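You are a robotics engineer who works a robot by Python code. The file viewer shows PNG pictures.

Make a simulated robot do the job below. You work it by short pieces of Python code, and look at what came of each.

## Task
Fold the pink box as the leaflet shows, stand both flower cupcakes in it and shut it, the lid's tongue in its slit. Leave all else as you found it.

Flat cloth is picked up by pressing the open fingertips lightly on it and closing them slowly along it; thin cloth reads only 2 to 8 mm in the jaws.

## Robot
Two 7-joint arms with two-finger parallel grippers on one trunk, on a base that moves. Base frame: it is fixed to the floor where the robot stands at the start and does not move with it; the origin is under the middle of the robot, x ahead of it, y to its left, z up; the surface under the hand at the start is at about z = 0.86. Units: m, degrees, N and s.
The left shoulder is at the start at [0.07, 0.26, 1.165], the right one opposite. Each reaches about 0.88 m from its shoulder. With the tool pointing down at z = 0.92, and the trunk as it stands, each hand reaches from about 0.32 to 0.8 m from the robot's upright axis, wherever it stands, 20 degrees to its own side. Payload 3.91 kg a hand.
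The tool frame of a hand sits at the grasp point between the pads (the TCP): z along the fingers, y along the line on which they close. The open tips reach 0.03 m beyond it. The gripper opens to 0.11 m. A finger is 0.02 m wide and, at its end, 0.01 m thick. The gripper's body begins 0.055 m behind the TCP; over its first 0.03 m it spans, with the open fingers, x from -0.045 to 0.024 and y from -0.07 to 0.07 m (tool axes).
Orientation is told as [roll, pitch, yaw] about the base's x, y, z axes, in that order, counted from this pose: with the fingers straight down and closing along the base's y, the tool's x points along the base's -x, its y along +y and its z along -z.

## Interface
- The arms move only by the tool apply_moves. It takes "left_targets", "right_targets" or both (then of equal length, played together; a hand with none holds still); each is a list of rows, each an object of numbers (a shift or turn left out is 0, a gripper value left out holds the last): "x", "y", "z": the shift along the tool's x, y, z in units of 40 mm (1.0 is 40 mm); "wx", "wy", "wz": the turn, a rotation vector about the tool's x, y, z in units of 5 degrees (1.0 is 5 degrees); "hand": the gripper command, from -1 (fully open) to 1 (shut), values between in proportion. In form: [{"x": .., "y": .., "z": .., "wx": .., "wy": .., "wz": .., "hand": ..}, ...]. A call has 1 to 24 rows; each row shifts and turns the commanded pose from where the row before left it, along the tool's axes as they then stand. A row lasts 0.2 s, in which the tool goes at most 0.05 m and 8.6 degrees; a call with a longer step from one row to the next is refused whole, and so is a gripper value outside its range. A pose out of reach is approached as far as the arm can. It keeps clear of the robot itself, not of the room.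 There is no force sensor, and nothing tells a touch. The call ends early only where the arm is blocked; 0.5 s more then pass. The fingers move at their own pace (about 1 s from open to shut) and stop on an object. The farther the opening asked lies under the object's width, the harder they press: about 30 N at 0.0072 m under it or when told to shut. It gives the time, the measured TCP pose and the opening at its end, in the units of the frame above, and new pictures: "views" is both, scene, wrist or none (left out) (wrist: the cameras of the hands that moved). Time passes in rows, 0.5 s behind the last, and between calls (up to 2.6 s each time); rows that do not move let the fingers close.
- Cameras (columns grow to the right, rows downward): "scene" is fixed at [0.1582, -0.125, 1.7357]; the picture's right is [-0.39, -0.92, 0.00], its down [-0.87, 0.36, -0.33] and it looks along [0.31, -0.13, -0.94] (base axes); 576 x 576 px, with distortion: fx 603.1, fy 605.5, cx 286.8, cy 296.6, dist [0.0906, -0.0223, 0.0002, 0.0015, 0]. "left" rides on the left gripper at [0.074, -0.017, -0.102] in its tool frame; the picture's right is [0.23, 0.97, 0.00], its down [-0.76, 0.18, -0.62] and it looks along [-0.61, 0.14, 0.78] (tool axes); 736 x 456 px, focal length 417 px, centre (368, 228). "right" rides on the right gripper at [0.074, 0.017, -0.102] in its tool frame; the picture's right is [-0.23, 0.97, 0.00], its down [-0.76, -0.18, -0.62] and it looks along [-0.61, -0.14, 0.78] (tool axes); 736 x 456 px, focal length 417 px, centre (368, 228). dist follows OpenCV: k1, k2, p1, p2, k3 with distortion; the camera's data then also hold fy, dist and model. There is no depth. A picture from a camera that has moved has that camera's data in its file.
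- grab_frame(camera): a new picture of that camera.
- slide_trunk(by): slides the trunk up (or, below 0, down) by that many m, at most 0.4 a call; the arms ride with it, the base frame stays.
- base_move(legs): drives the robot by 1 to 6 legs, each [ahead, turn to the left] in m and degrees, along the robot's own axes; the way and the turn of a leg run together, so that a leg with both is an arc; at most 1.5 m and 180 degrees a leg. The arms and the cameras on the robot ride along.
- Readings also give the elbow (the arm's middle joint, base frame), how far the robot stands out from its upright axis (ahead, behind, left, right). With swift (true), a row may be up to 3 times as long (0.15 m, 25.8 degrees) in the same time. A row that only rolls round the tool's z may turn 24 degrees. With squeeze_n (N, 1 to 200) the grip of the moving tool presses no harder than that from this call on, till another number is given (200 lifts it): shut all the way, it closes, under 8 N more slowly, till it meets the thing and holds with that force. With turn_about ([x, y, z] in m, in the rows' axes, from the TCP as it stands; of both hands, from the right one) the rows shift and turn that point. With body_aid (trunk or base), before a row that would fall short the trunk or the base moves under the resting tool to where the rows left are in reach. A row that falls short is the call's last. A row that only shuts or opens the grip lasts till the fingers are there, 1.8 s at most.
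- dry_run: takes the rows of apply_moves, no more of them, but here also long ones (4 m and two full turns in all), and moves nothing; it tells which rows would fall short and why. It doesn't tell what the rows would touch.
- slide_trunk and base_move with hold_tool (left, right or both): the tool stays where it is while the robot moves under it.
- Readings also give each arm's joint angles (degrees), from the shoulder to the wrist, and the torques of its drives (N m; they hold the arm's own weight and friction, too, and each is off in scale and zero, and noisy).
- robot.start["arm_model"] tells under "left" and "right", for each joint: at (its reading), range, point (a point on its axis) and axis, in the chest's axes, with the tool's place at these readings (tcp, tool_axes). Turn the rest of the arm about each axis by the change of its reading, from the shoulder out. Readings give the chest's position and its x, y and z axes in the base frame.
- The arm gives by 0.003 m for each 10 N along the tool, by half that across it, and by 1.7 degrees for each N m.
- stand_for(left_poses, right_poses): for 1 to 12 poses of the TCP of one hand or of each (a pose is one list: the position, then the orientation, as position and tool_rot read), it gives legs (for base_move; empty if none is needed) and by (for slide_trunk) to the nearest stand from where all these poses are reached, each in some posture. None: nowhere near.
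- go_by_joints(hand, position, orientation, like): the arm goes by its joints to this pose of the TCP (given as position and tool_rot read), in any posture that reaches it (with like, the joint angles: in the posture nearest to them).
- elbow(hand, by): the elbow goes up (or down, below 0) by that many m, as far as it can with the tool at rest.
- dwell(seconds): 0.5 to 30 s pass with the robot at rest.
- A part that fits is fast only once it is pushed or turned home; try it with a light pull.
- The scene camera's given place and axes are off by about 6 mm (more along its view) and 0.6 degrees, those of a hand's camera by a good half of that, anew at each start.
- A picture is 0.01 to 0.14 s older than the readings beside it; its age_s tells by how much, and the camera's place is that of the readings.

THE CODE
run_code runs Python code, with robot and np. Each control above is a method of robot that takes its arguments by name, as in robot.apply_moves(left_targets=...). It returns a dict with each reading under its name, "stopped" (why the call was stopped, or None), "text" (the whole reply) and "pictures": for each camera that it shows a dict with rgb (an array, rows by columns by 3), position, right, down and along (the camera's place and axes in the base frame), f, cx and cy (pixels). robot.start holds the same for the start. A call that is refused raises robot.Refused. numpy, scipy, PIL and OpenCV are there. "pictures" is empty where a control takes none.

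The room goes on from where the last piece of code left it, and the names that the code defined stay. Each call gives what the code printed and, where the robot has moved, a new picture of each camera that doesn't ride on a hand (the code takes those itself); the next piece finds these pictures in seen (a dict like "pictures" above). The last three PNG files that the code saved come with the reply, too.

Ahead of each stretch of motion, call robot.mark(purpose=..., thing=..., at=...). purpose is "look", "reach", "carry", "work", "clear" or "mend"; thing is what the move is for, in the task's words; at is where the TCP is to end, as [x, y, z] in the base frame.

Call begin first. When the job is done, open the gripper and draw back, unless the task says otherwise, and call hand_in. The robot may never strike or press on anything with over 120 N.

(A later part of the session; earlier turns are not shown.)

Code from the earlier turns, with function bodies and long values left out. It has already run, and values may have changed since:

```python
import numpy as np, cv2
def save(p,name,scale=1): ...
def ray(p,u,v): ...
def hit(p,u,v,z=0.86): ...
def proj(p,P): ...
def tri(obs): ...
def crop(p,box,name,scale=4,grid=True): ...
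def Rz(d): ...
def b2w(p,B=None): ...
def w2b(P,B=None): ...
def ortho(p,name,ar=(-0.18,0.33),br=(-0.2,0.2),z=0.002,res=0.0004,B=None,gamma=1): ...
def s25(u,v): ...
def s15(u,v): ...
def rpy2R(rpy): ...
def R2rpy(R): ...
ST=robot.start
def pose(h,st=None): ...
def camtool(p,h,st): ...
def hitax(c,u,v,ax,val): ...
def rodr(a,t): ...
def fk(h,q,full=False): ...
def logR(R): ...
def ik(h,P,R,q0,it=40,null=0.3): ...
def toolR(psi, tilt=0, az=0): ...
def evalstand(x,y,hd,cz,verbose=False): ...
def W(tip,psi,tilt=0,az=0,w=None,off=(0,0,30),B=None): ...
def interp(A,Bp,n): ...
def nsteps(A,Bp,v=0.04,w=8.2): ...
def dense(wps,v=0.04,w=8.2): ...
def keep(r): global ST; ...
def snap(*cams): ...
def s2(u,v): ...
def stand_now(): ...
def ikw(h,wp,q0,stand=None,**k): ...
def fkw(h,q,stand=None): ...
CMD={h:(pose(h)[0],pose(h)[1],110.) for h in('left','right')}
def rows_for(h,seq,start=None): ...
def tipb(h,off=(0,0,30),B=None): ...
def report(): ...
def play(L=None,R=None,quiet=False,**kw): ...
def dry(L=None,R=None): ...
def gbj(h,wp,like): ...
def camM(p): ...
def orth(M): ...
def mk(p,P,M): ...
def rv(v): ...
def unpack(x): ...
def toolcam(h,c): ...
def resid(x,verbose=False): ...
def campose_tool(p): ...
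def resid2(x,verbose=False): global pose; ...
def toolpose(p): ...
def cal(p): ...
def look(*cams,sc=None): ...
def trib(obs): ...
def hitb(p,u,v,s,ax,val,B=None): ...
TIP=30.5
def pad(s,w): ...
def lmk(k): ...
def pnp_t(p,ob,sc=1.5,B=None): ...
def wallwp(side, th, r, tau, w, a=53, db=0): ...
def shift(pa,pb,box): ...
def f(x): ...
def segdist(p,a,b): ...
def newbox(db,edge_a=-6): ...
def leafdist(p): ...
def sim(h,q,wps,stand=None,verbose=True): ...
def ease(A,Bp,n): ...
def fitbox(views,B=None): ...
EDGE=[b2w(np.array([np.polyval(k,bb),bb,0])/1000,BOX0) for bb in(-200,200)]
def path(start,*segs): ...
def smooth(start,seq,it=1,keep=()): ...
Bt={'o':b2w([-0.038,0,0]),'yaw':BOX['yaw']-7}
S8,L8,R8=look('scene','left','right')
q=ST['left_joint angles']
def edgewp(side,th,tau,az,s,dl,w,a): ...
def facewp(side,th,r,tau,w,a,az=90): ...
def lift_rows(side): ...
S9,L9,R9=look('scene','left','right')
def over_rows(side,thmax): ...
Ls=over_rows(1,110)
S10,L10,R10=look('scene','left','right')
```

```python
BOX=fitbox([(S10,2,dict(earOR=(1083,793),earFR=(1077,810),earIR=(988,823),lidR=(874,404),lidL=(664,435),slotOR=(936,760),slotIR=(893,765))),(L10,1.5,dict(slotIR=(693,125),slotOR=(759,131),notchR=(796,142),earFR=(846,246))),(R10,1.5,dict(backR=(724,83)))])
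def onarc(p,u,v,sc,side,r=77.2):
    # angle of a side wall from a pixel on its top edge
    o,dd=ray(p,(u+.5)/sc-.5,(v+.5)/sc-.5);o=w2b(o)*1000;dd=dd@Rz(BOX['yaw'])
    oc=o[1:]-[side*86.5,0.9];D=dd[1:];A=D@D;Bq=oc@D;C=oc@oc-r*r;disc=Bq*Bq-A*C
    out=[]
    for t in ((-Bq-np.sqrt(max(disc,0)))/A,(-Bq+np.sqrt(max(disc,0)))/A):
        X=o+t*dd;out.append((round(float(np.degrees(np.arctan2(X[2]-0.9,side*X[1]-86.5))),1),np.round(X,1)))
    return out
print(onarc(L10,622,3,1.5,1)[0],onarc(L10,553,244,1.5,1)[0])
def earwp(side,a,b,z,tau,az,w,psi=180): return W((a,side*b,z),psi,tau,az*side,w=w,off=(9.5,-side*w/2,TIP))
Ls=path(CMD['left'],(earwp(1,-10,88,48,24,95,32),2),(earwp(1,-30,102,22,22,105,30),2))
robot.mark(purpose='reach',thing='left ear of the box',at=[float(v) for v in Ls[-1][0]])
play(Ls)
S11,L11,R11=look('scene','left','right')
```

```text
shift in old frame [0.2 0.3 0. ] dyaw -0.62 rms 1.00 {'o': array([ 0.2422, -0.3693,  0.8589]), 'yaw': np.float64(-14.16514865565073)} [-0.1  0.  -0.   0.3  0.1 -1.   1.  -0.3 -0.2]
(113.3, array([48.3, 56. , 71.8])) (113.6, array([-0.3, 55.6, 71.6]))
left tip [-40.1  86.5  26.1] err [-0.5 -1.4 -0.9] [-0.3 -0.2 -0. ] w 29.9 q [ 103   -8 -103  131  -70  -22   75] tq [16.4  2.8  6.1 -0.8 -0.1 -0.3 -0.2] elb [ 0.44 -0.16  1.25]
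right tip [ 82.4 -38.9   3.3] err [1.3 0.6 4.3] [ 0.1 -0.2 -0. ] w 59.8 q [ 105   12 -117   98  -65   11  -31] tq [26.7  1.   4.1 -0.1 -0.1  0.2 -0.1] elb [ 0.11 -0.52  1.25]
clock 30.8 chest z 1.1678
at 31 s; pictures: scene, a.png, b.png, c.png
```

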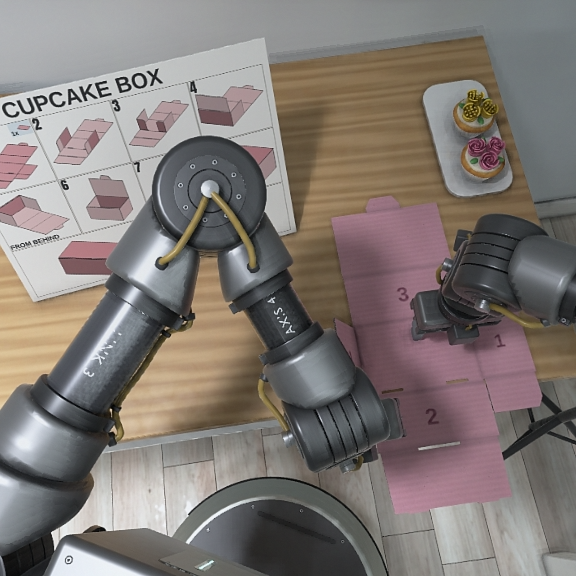

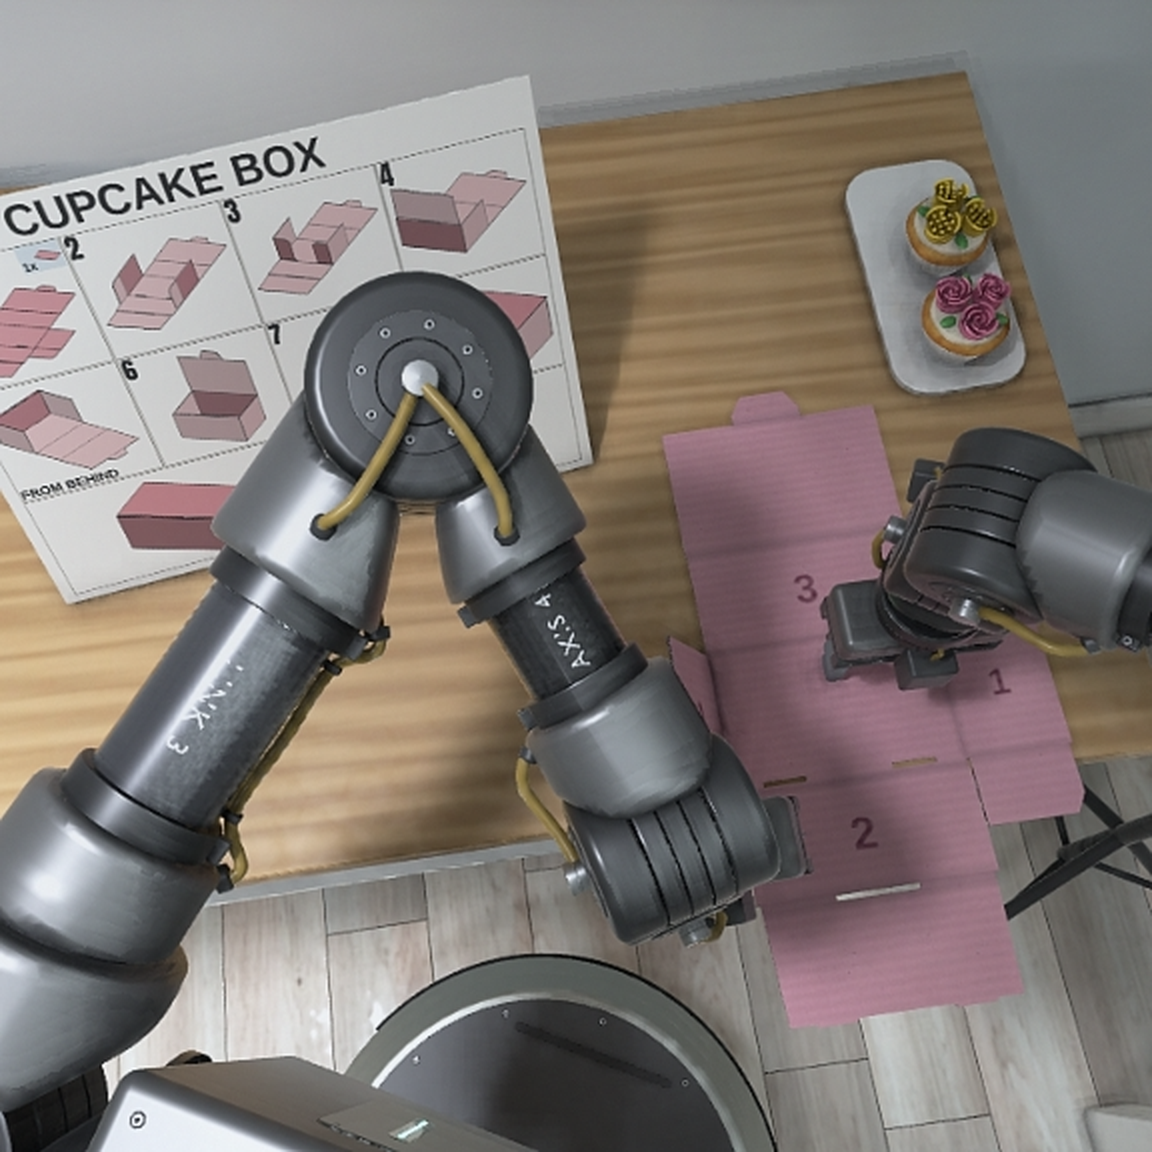

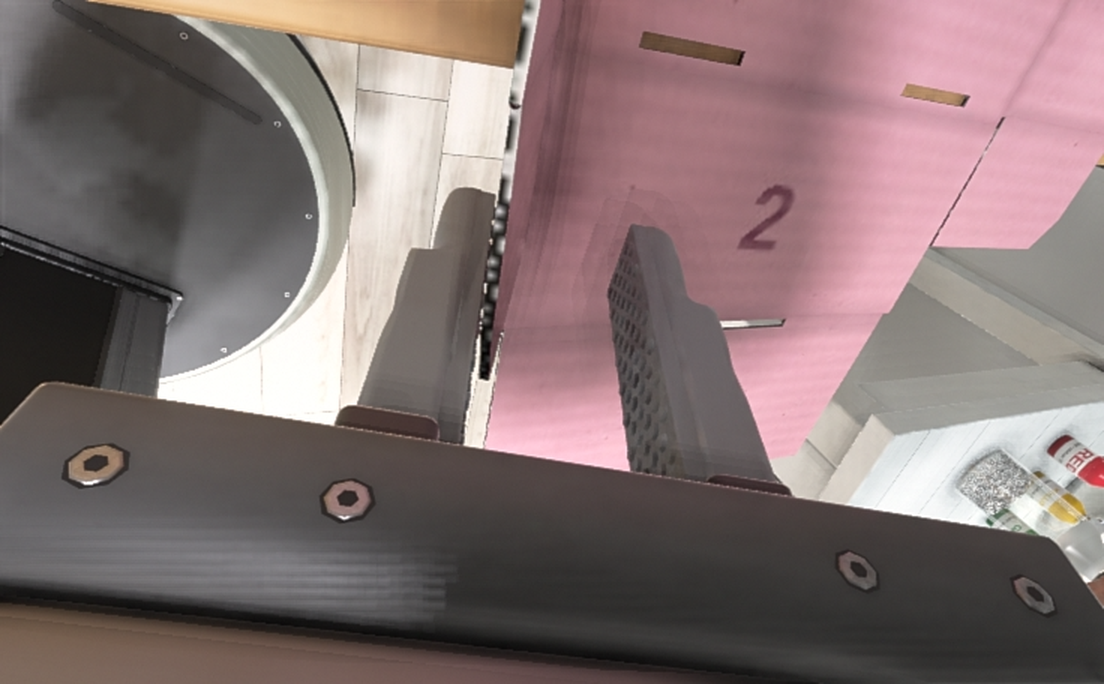

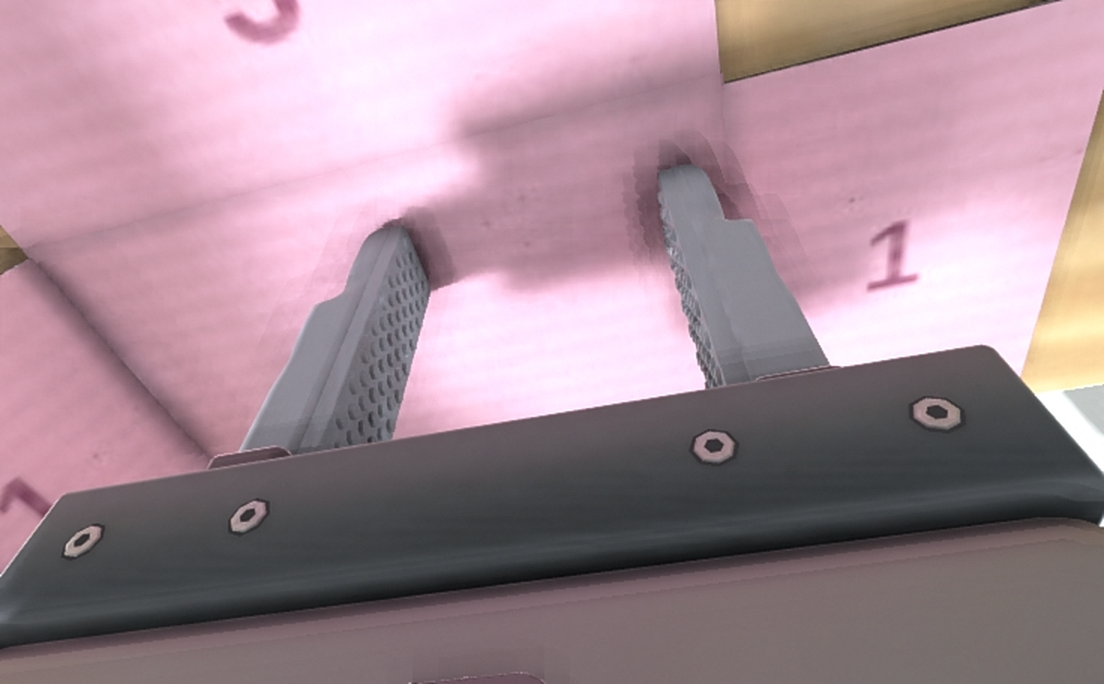

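```python
print(onarc(S11,668,637,2,1)[0],onarc(L11,529,5,1.5,1)[0],onarc(L11,516,100,1.5,1)[0],onarc(L11,491,280,1.5,1,74.9)[0],onarc(L11,484,370,1.5,1,74.9)[0])
print('S9',onarc(S9,646,649,2,1)[0])
P,R=toolpose(L11)
for u,v in ((496,215),(488,280),(482,340)):
    X=b2w(onarc(L11,u,v,1.5,1,74.9)[0][1]/1000);print('in tool',np.round(R.T@(X-P)*1000,1))
crop(L11,(270,90,400,290),'a.png',6);crop(S11,(320,300,400,400),'b.png',10)
```

```text
(63.1, array([105.3, 121.5,  69.7])) (63.7, array([ 11.5, 120.7,  70.1])) (64.0, array([  1. , 120.4,  70.3])) (64.6, array([-25.3, 118.6,  68.6])) (65.8, array([-41.8, 117.2,  69.2]))
S9 (48.9, array([102. , 137.3,  59. ]))
in tool [ 31.1 -15.7 -20.3]
in tool [ 21.  -15.  -21.3]
in tool [ 10.3 -14.1 -22.4]
at 31 s; pictures: a.png, b.png
```

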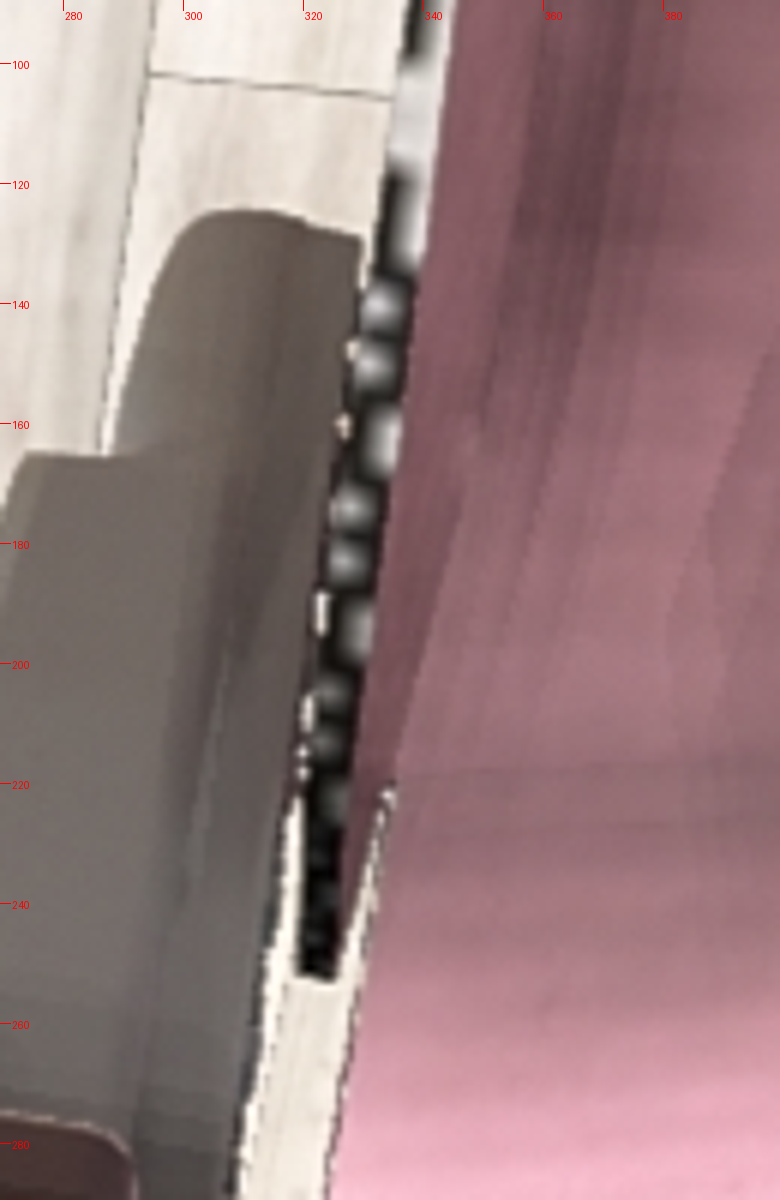

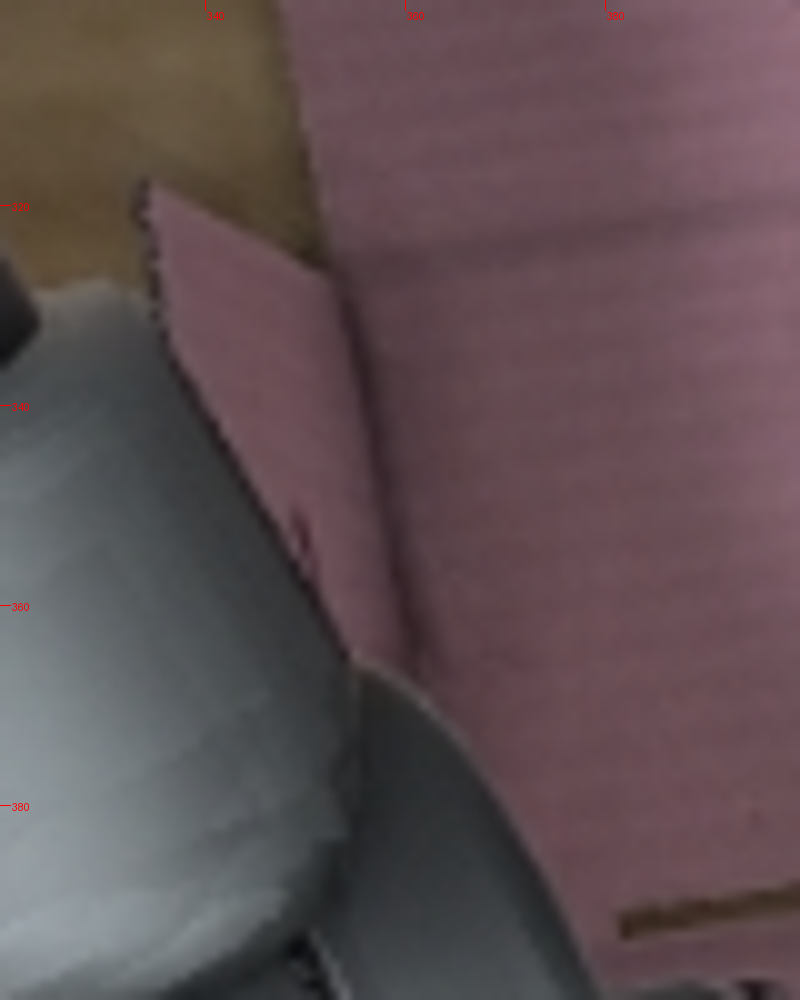

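```python
Ls=[facewp(1,th,r,tau,w,a,az) for th,r,tau,w,a,az in [(68,36,22,32,-27,100),(80,48,23,36,-14,95),(94,55,24,40,-4,90),(108,56,25,42,-2,90),(121,56,25,44,-2,90),(133,56,25,45,-2,90),(143.5,56,25,45,-2,90)]]
robot.mark(purpose='work',thing='left side wall of the box',at=[float(v) for v in Ls[-1][0]])
play(Ls,quiet=True)
L12=cal(snap('left'));save(L12,'c.png',1.5)
Ls=[facewp(1,th,r,tau,w,a,az) for th,r,tau,w,a,az in [(125,56,25,45,-2,90),(105,56,25,45,-2,90),(85,54,24,45,-4,90),(66,48,24,45,-10,93)]]
play(Ls)
S13,L13=look('scene','left')
```

```text
left tip [-9.8 85.8 54.7] err [ 0.4 -1.   0.8] [ 0.1  0.1 -0.1] w 45.2 q [103   3 -99 131 -66 -17  64] tq [17.9  1.   6.3 -1.   0.1 -0.3 -0. ] elb [ 0.49 -0.11  1.25]
right tip [ 82.1 -39.2   3.3] err [1.1 0.3 4.3] [-0.  -0.2  0.2] w 59.8 q [ 105   12 -116   98  -65   11  -31] tq [25.9 -0.   4.2 -0.3 -0.2  0.2  0. ] elb [ 0.11 -0.52  1.25]
clock 34.3 chest z 1.1624
at 34 s; pictures: scene, c.png, a.png, b.png
```

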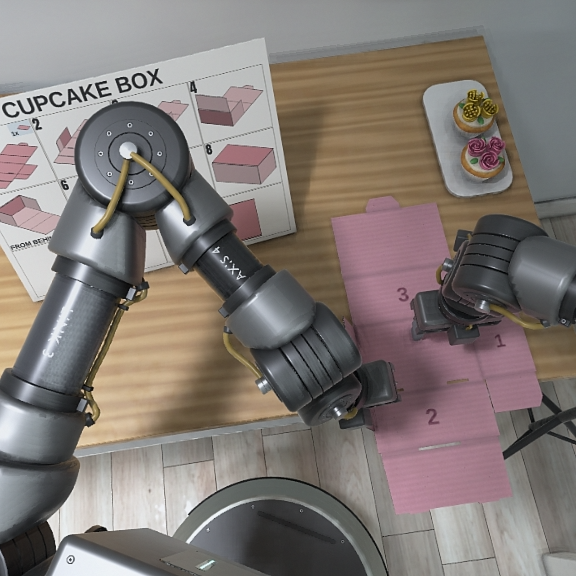

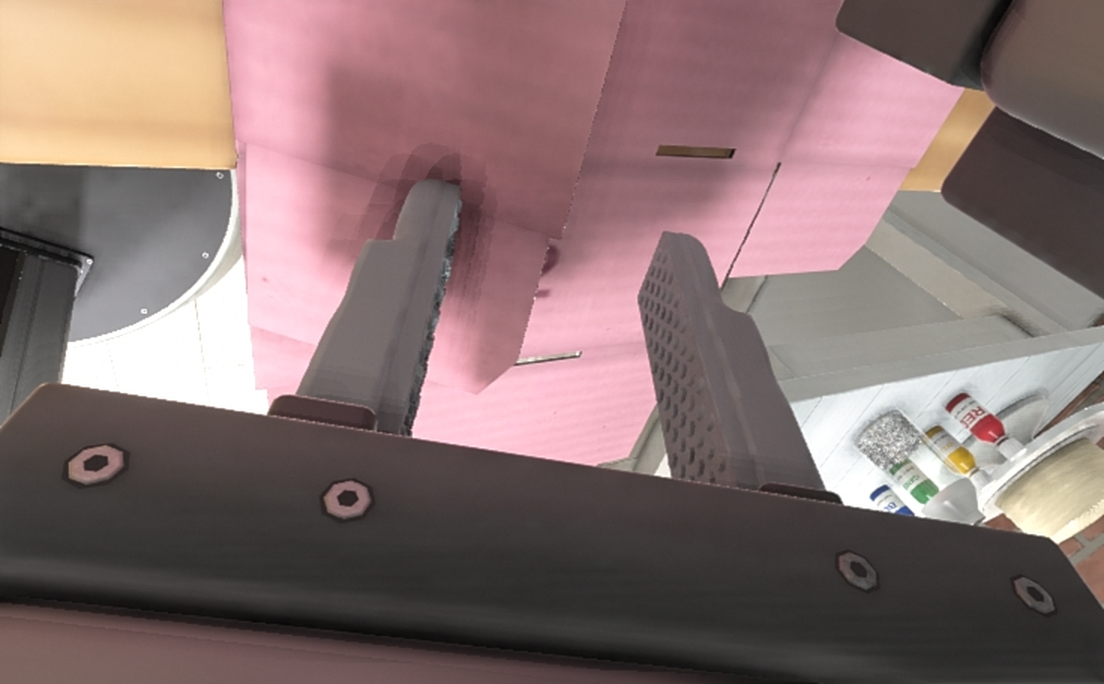

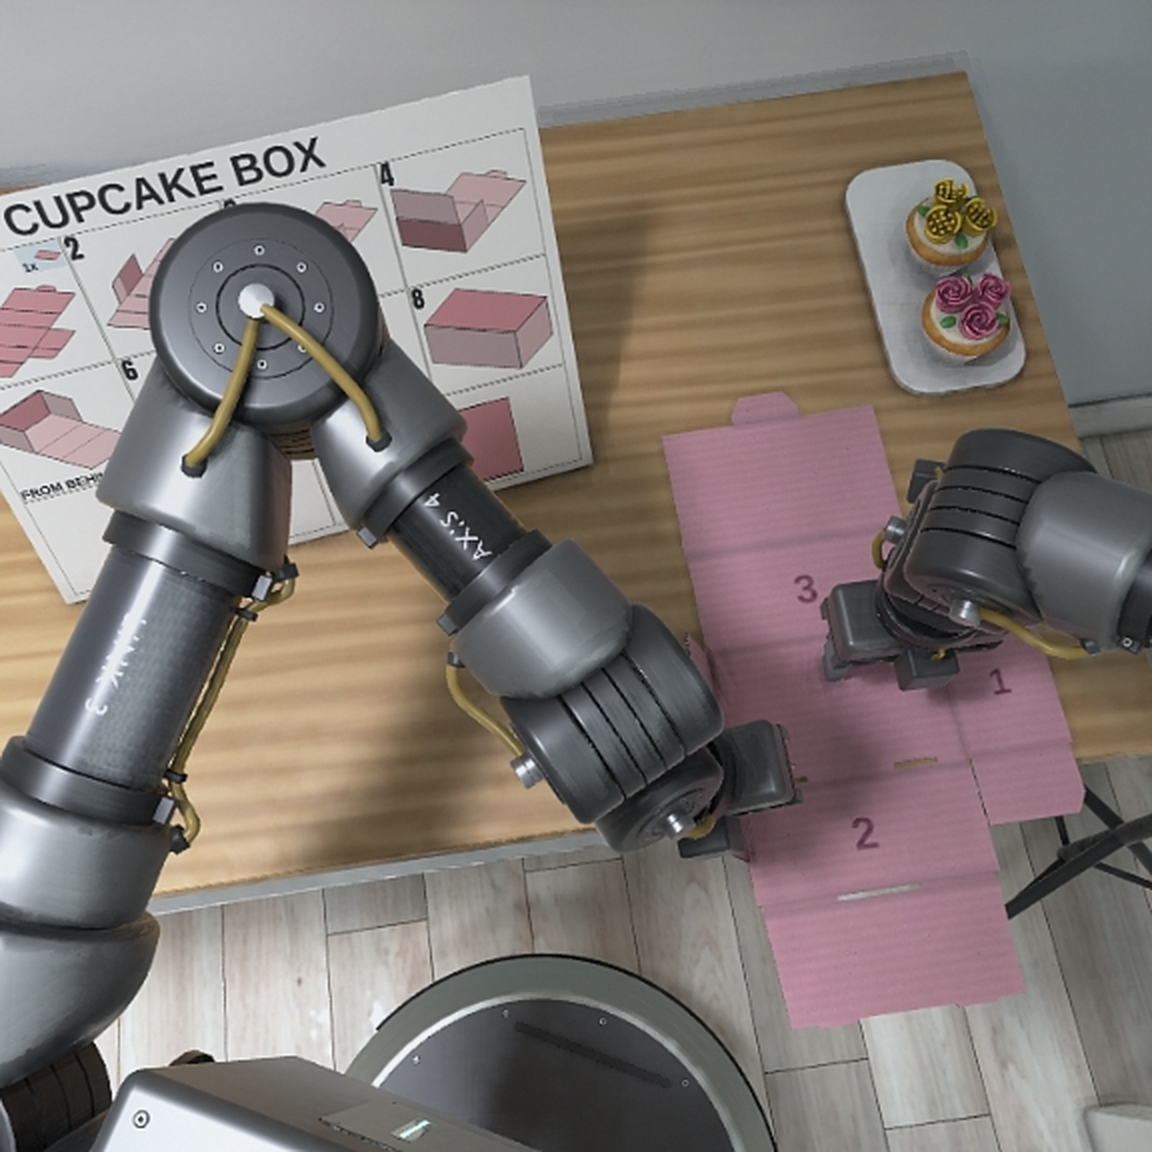

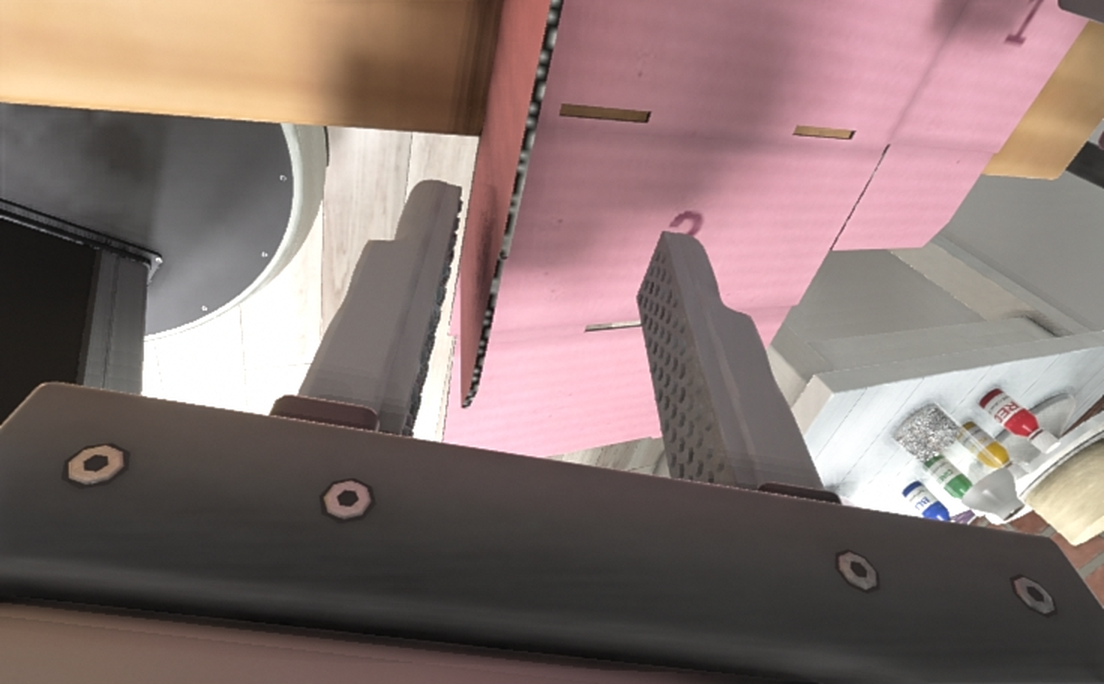

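```python
print('bent',onarc(L12,626,3,1.5,1)[0],onarc(L12,564,239,1.5,1)[0])
print('rest',onarc(L13,555,5,1.5,1)[0],onarc(L13,505,255,1.5,1)[0],onarc(L13,477,370,1.5,1,74.9)[0],onarc(S13,688,633,2,1)[0])
```

```text
bent (147.0, array([49.2, 20.1, 44. ])) (146.7, array([-1.3, 19.6, 44.9]))
rest (73.4, array([ 42.4, 108.6,  74.9])) (73.8, array([ -0.3, 108. ,  75. ])) (73.6, array([-31.2, 107.7,  72.7])) (74.1, array([104.4, 107.7,  75.1]))
at 34 s; pictures: none, as the robot has not moved
```

```python
def flatwp(side,th,r,tau,w,a):
    # like facewp, but lifts the pad edge by what the fingertip's outer corner stands lower
    t=np.radians(th);ex=max(0,7*np.sin(np.radians(th-(180-tau))))
    o=1.8+ex
    return W((a,side*(86.5+r*np.cos(t)+o*np.sin(t)),1.3+r*np.sin(t)-o*np.cos(t)),180,tau,90*side,w=w,off=(0,-side*w/2,TIP))
Ls=[facewp(1,85,54,24,45,-4),facewp(1,105,55,23,44,-2),facewp(1,125,55,22,42,-2),flatwp(1,145,54,21,40,-2),flatwp(1,162,53,20,40,-2)]
robot.mark(purpose='work',thing='left side wall of the box',at=[float(v) for v in Ls[-1][0]])
play(Ls)
if abs((pose('left')[0]-CMD['left'][0])[2])<0.002:
    play([flatwp(1,170,53,20,40,-2),flatwp(1,175,53,20,40,-2)])
S14,L14,R14=look('scene','left','right')
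```

```text
left tip [-2.3 19.1 38. ] err [-0.3  0.7 11.1] [ 0.7 -0.  -0. ] w 40.1 q [ 101   -3 -100  111  -65   -9   52] tq [10.6 -1.2  1.4 -2.2  0.8 -0.8 -0.1] elb [ 0.46 -0.14  1.23]
right tip [ 80.3 -37.8   2.9] err [-0.8  1.8  3.9] [-0.1 -0.3 -0.1] w 59.4 q [ 105   12 -117   98  -64   11  -32] tq [27.2 -1.   5.4  0.6  0.   0.4 -0. ] elb [ 0.12 -0.53  1.24]
clock 35.8 chest z 1.1663
at 36 s; pictures: scene, a.png, b.png, c.png
```

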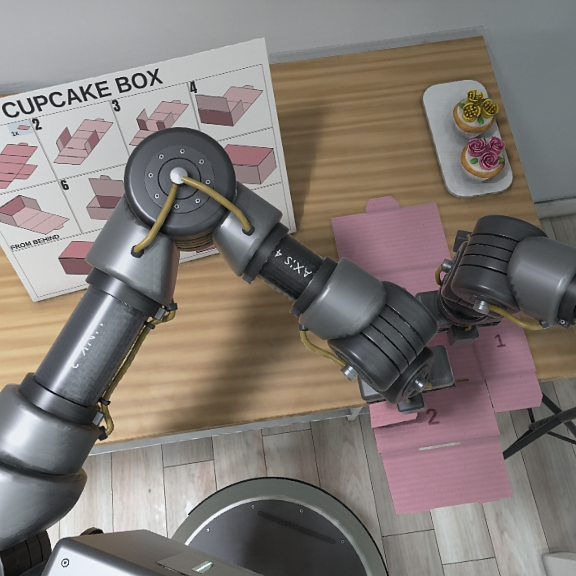

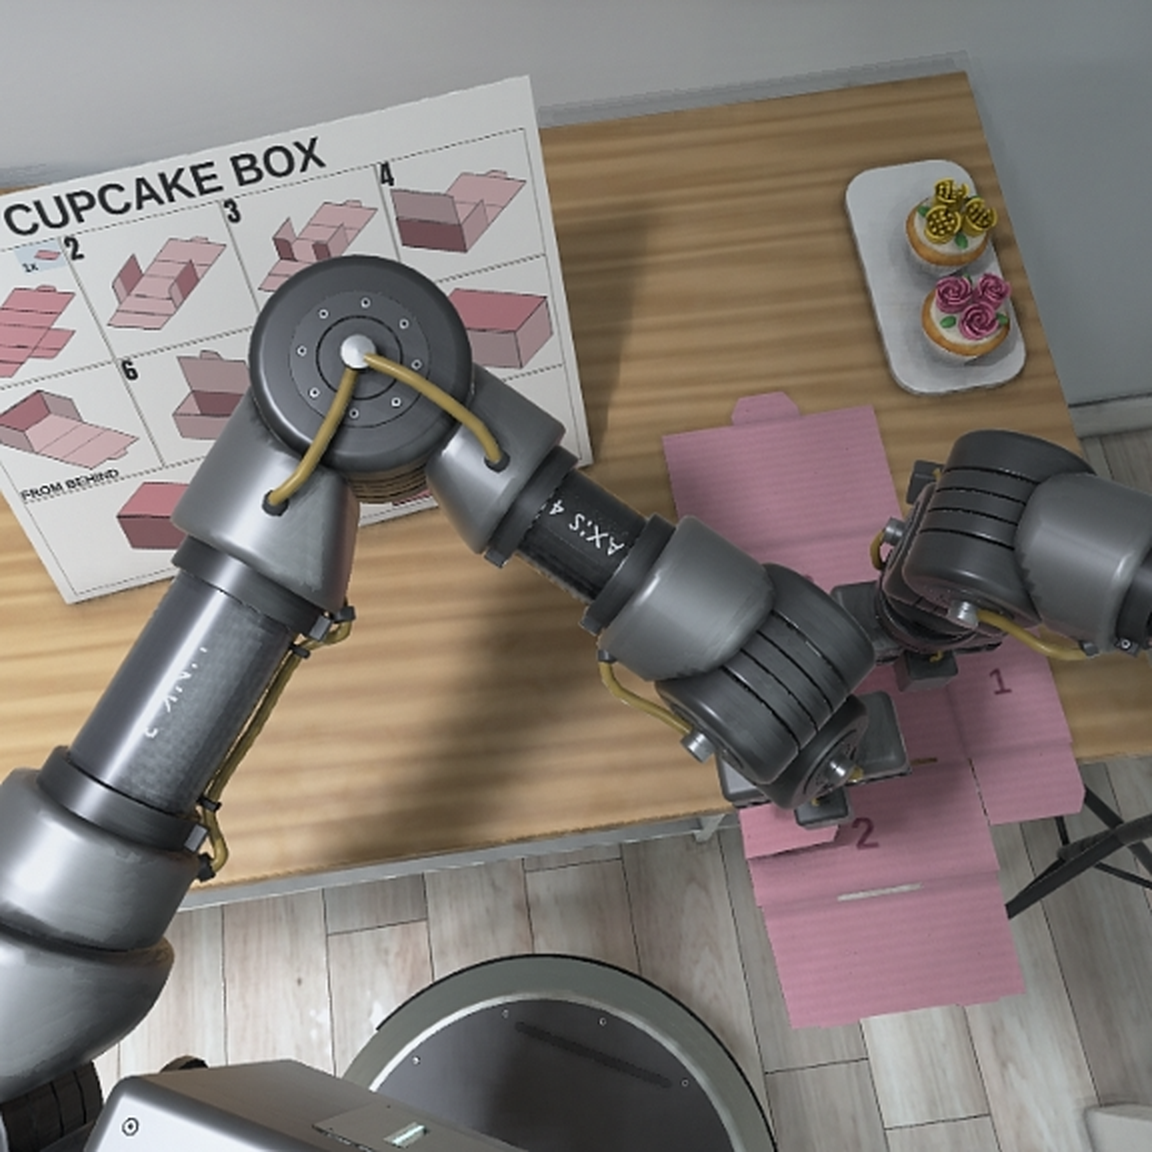

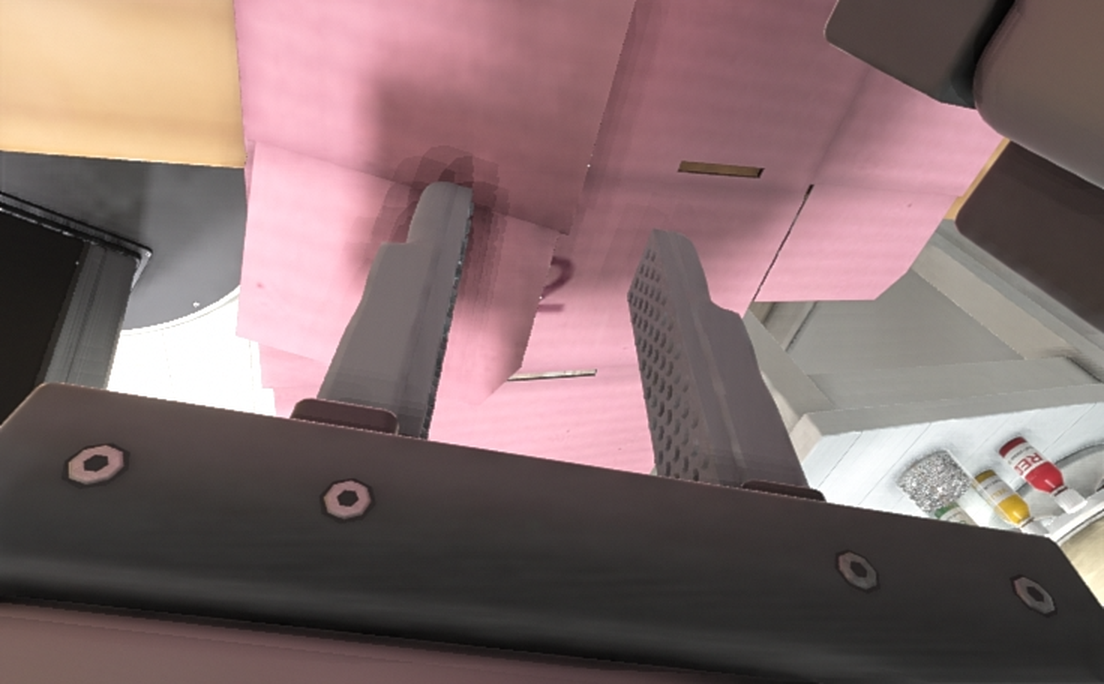

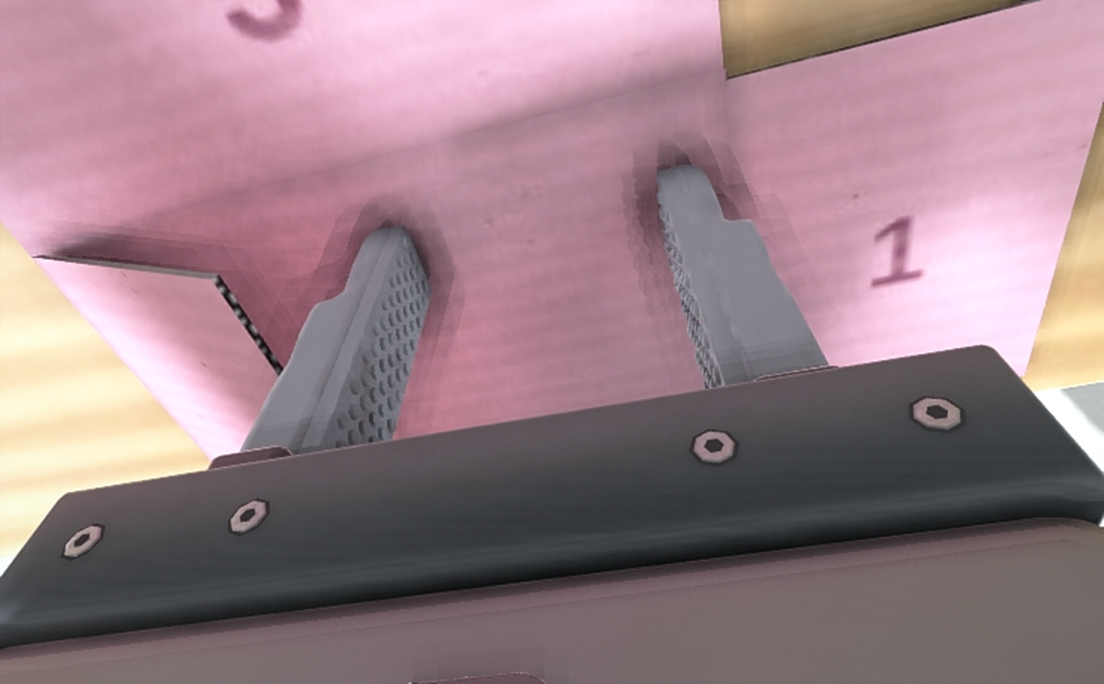

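```python
print('bent',onarc(L14,634,3,1.5,1)[0],onarc(L14,570,234,1.5,1)[0],onarc(R14,219,275,1.5,1)[0])
def wf(side,ac,npad,rho,w,lean=15,tau=None,az=90):
    # inner finger's pad tip in the frame of a side wall that leans out by `lean`
    c,s=np.cos(np.radians(lean)),np.sin(np.radians(lean))
    return W((ac,side*(86.5+rho*s-npad*c),1+rho*c+npad*s),180,lean if tau is None else tau,az*side,w=w,off=(0,side*w/2,TIP))
def to_ear(side):
    return [facewp(side,135,55,20,40,-2),facewp(side,110,60,19,38,-3),facewp(side,86,70,17,36,-8),wf(side,-18,12,88,36),wf(side,-30,-18,84,36),wf(side,-37,-22,50,36),wf(side,-39,-20,19,36)]
def ear_rows(side):
    return [wf(side,*v) for v in [(-39,-10,17,36),(-36,1,17,36),(-30,10,17,36),(-21,18,17,36),(-10.5,25,17,36),(-1,30,17,36),(8,30,17,35),(16,27,17,29),(22,21.5,17,23),(22.5,21.5,17,23),(22.5,21.5,17,23)]]
Ls=to_ear(1)+ear_rows(1)
dry(Ls)
sim('left',ST['left_joint angles'],[CMD['left']]+Ls[:9]);
```

```text
bent (151.7, array([49.7, 16.4, 38.6])) (151.5, array([ 0.3, 16.1, 39.1])) (152.8, array([103.8,  17.9,  36.2]))
every row is in reach
left 0 err 0.000 margin 19 pole 0.51 leaf 0.28 [102  -2 -99 114 -64  -9  53] elb [ 0.47 -0.13  1.24] wrist(robot) [ 0.38 -0.02  1.11]
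left 1 err 0.000 margin 18 pole 0.52 leaf 0.29 [105   0 -98 118 -65  -7  56] elb [ 0.48 -0.12  1.26] wrist(robot) [ 0.37 -0.01  1.13]
left 2 err 0.000 margin 18 pole 0.54 leaf 0.29 [108   1 -98 123 -66  -4  60] elb [ 0.48 -0.11  1.28] wrist(robot) [0.36 0.01 1.15]
left 3 err 0.000 margin 13 pole 0.56 leaf 0.30 [111   3 -98 130 -65  -2  67] elb [ 0.48 -0.1   1.3 ] wrist(robot) [0.33 0.03 1.16]
left 4 err 0.000 margin 6 pole 0.61 leaf 0.31 [111   3 -99 137 -65  -6  72] elb [ 0.48 -0.1   1.3 ] wrist(robot) [0.31 0.05 1.14]
left 5 err 0.000 margin 8 pole 0.60 leaf 0.29 [ 107    0 -103  136  -64  -12   72] elb [ 0.47 -0.12  1.27] wrist(robot) [0.31 0.04 1.11]
left 6 err 0.000 margin 11 pole 0.59 leaf 0.28 [ 103   -2 -106  132  -64  -15   70] elb [ 0.47 -0.13  1.24] wrist(robot) [0.31 0.03 1.08]
left 7 err 0.000 margin 13 pole 0.58 leaf 0.29 [ 103   -3 -106  130  -63  -15   69] elb [ 0.47 -0.14  1.24] wrist(robot) [0.31 0.02 1.08]
left 8 err 0.000 margin 15 pole 0.57 leaf 0.29 [ 103   -3 -106  128  -63  -13   67] elb [ 0.46 -0.14  1.25] wrist(robot) [0.32 0.02 1.08]
at 37 s; pictures: scene
```

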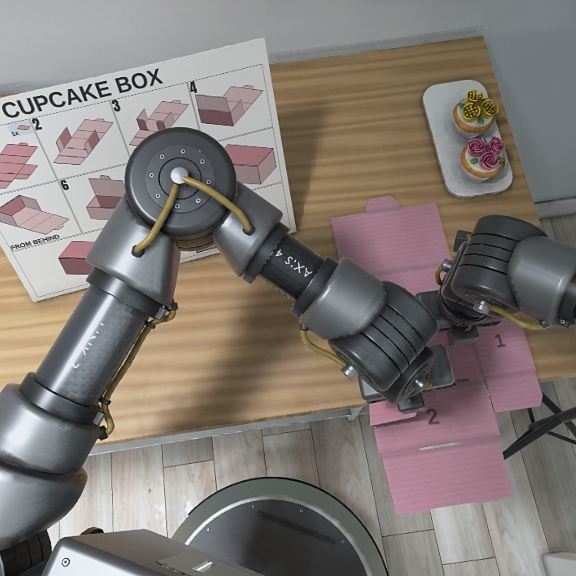

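```python
Ls=to_ear(1)
robot.mark(purpose='reach',thing='left ear of the box',at=[float(v) for v in Ls[-1][0]])
play(Ls)
S15,L15,R15=look('scene','left','right')
```

```text
left tip [-40.6 128.4   8.8] err [-1.5  0.1 -1.2] [-0.   0.2  0.2] w 36.1 q [  99   -1 -102  133  -70  -16   71] tq [16.4  2.3  5.4 -0.4  0.1 -0.3 -0.1] elb [ 0.48 -0.14  1.22]
right tip [ 80.3 -38.    2.9] err [-0.7  1.5  3.9] [-0.  -0.1 -0. ] w 59.5 q [ 105   12 -116   98  -65   11  -31] tq [26.4  1.5  4.3 -1.2 -0.1 -0.1 -0.1] elb [ 0.11 -0.53  1.24]
clock 38.9 chest z 1.1632
at 39 s; pictures: scene, a.png, b.png, c.png
```

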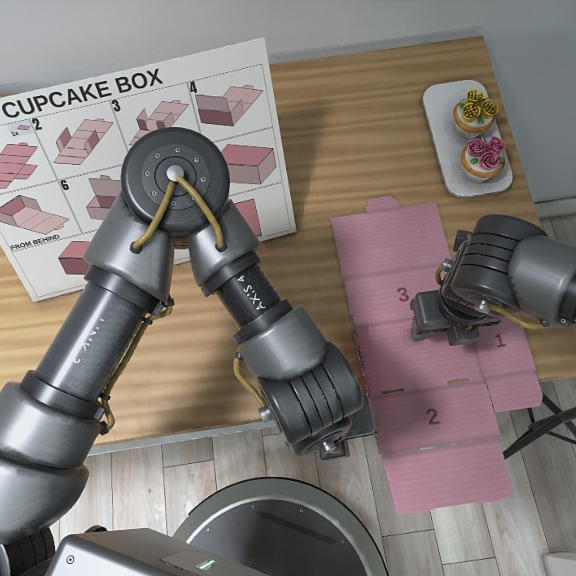

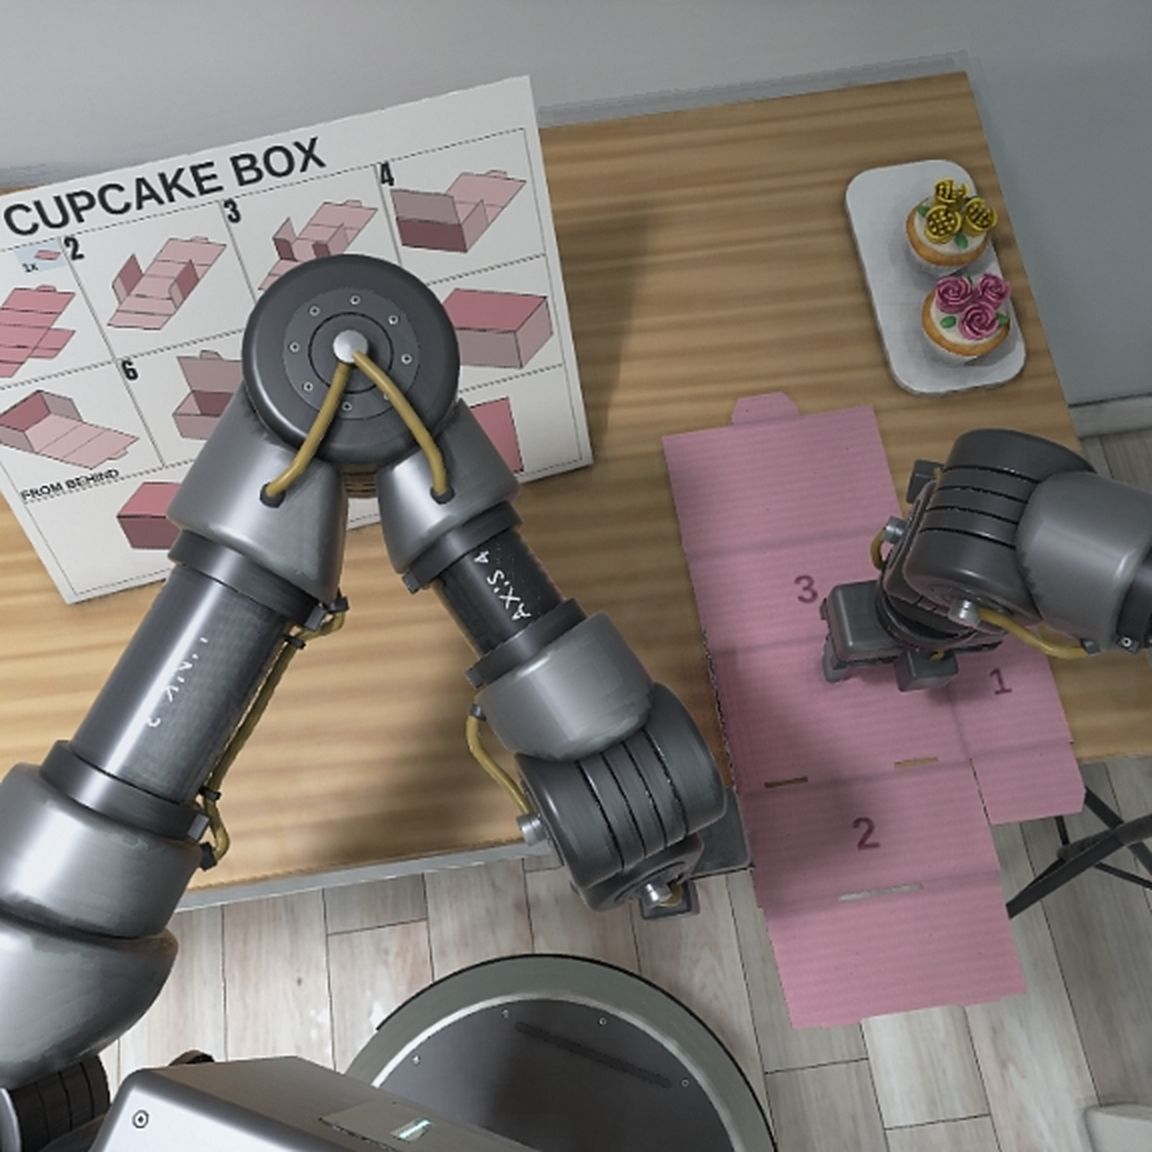

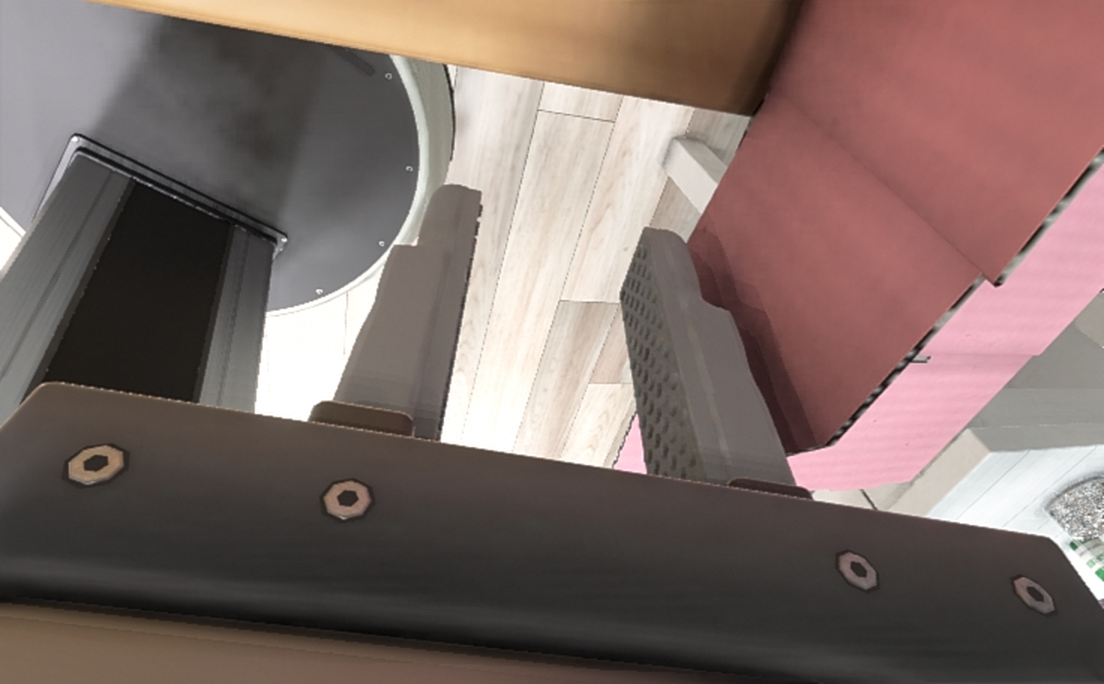

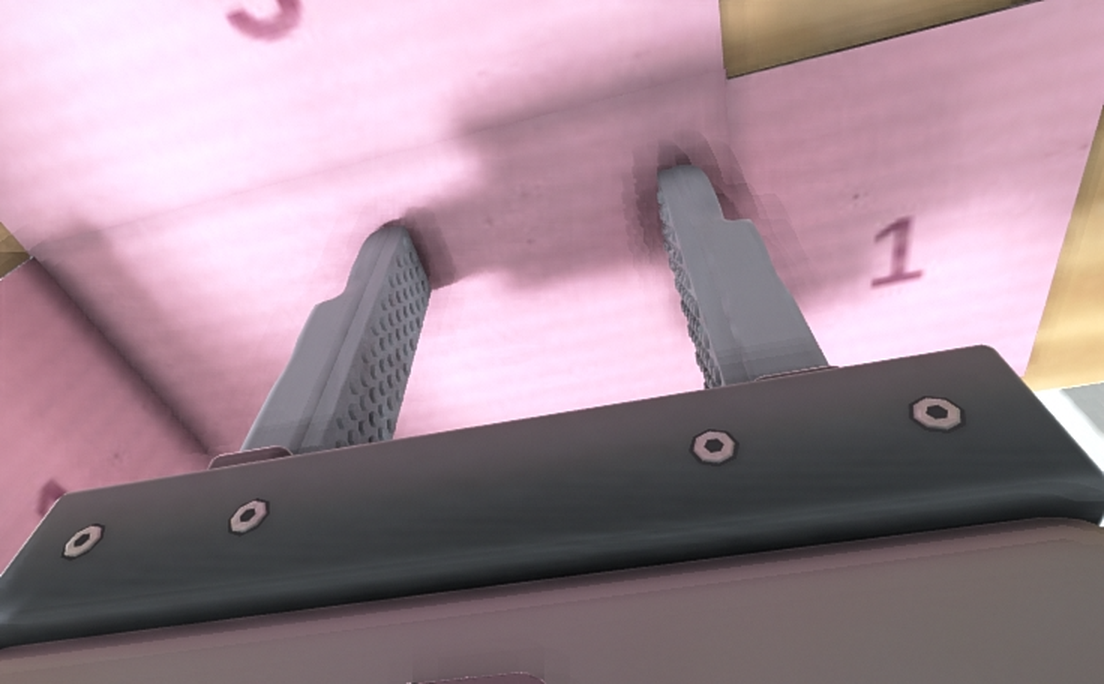

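```python
print('rest',onarc(L15,1001,283,1.5,1)[0],onarc(L15,1102,160,1.5,1)[0],onarc(S15,704,628,2,1)[0])
def ear_rows(side,lean):
    return [wf(side,*v,lean=lean) for v in [(-39,-10,17,36),(-36,1,17,36),(-30,10,17,36),(-21,18,17,36),(-10.5,25,17,36),(-1,30,17,36),(8,30,17,35),(16,27,17,29),(22,21,17,22),(22.5,20.5,17,21),(22.5,20.5,17,21)]]
Ls=ear_rows(1,12)
robot.mark(purpose='work',thing='left ear of the box',at=[float(v) for v in Ls[-1][0]])
play(Ls)
S16,L16,R16=look('scene','left','right')
```

```text
rest (84.3, array([-0.1, 94.1, 77.7])) (84.3, array([17.4, 94.2, 77.7])) (82.8, array([105.6,  96.2,  77.5]))
left tip [21.2 79.1 20. ] err [-1.3 -1.2 -0.2] [-0.2 -0.1 -0.1] w 21.2 q [ 100    2 -102  116  -68   -5   52] tq [18.5  2.   6.5 -0.9 -0.1 -0.  -0. ] elb [ 0.49 -0.12  1.23]
right tip [ 82.1 -39.6   3.4] err [ 1.1 -0.1  4.4] [-0.  -0.2 -0.1] w 59.7 q [ 105   12 -116   98  -65   11  -31] tq [25.2  0.2  4.2  0.2 -0.1  0.4 -0.2] elb [ 0.11 -0.53  1.24]
clock 42.2 chest z 1.1628
at 42 s; pictures: scene, a.png, b.png, c.png
```

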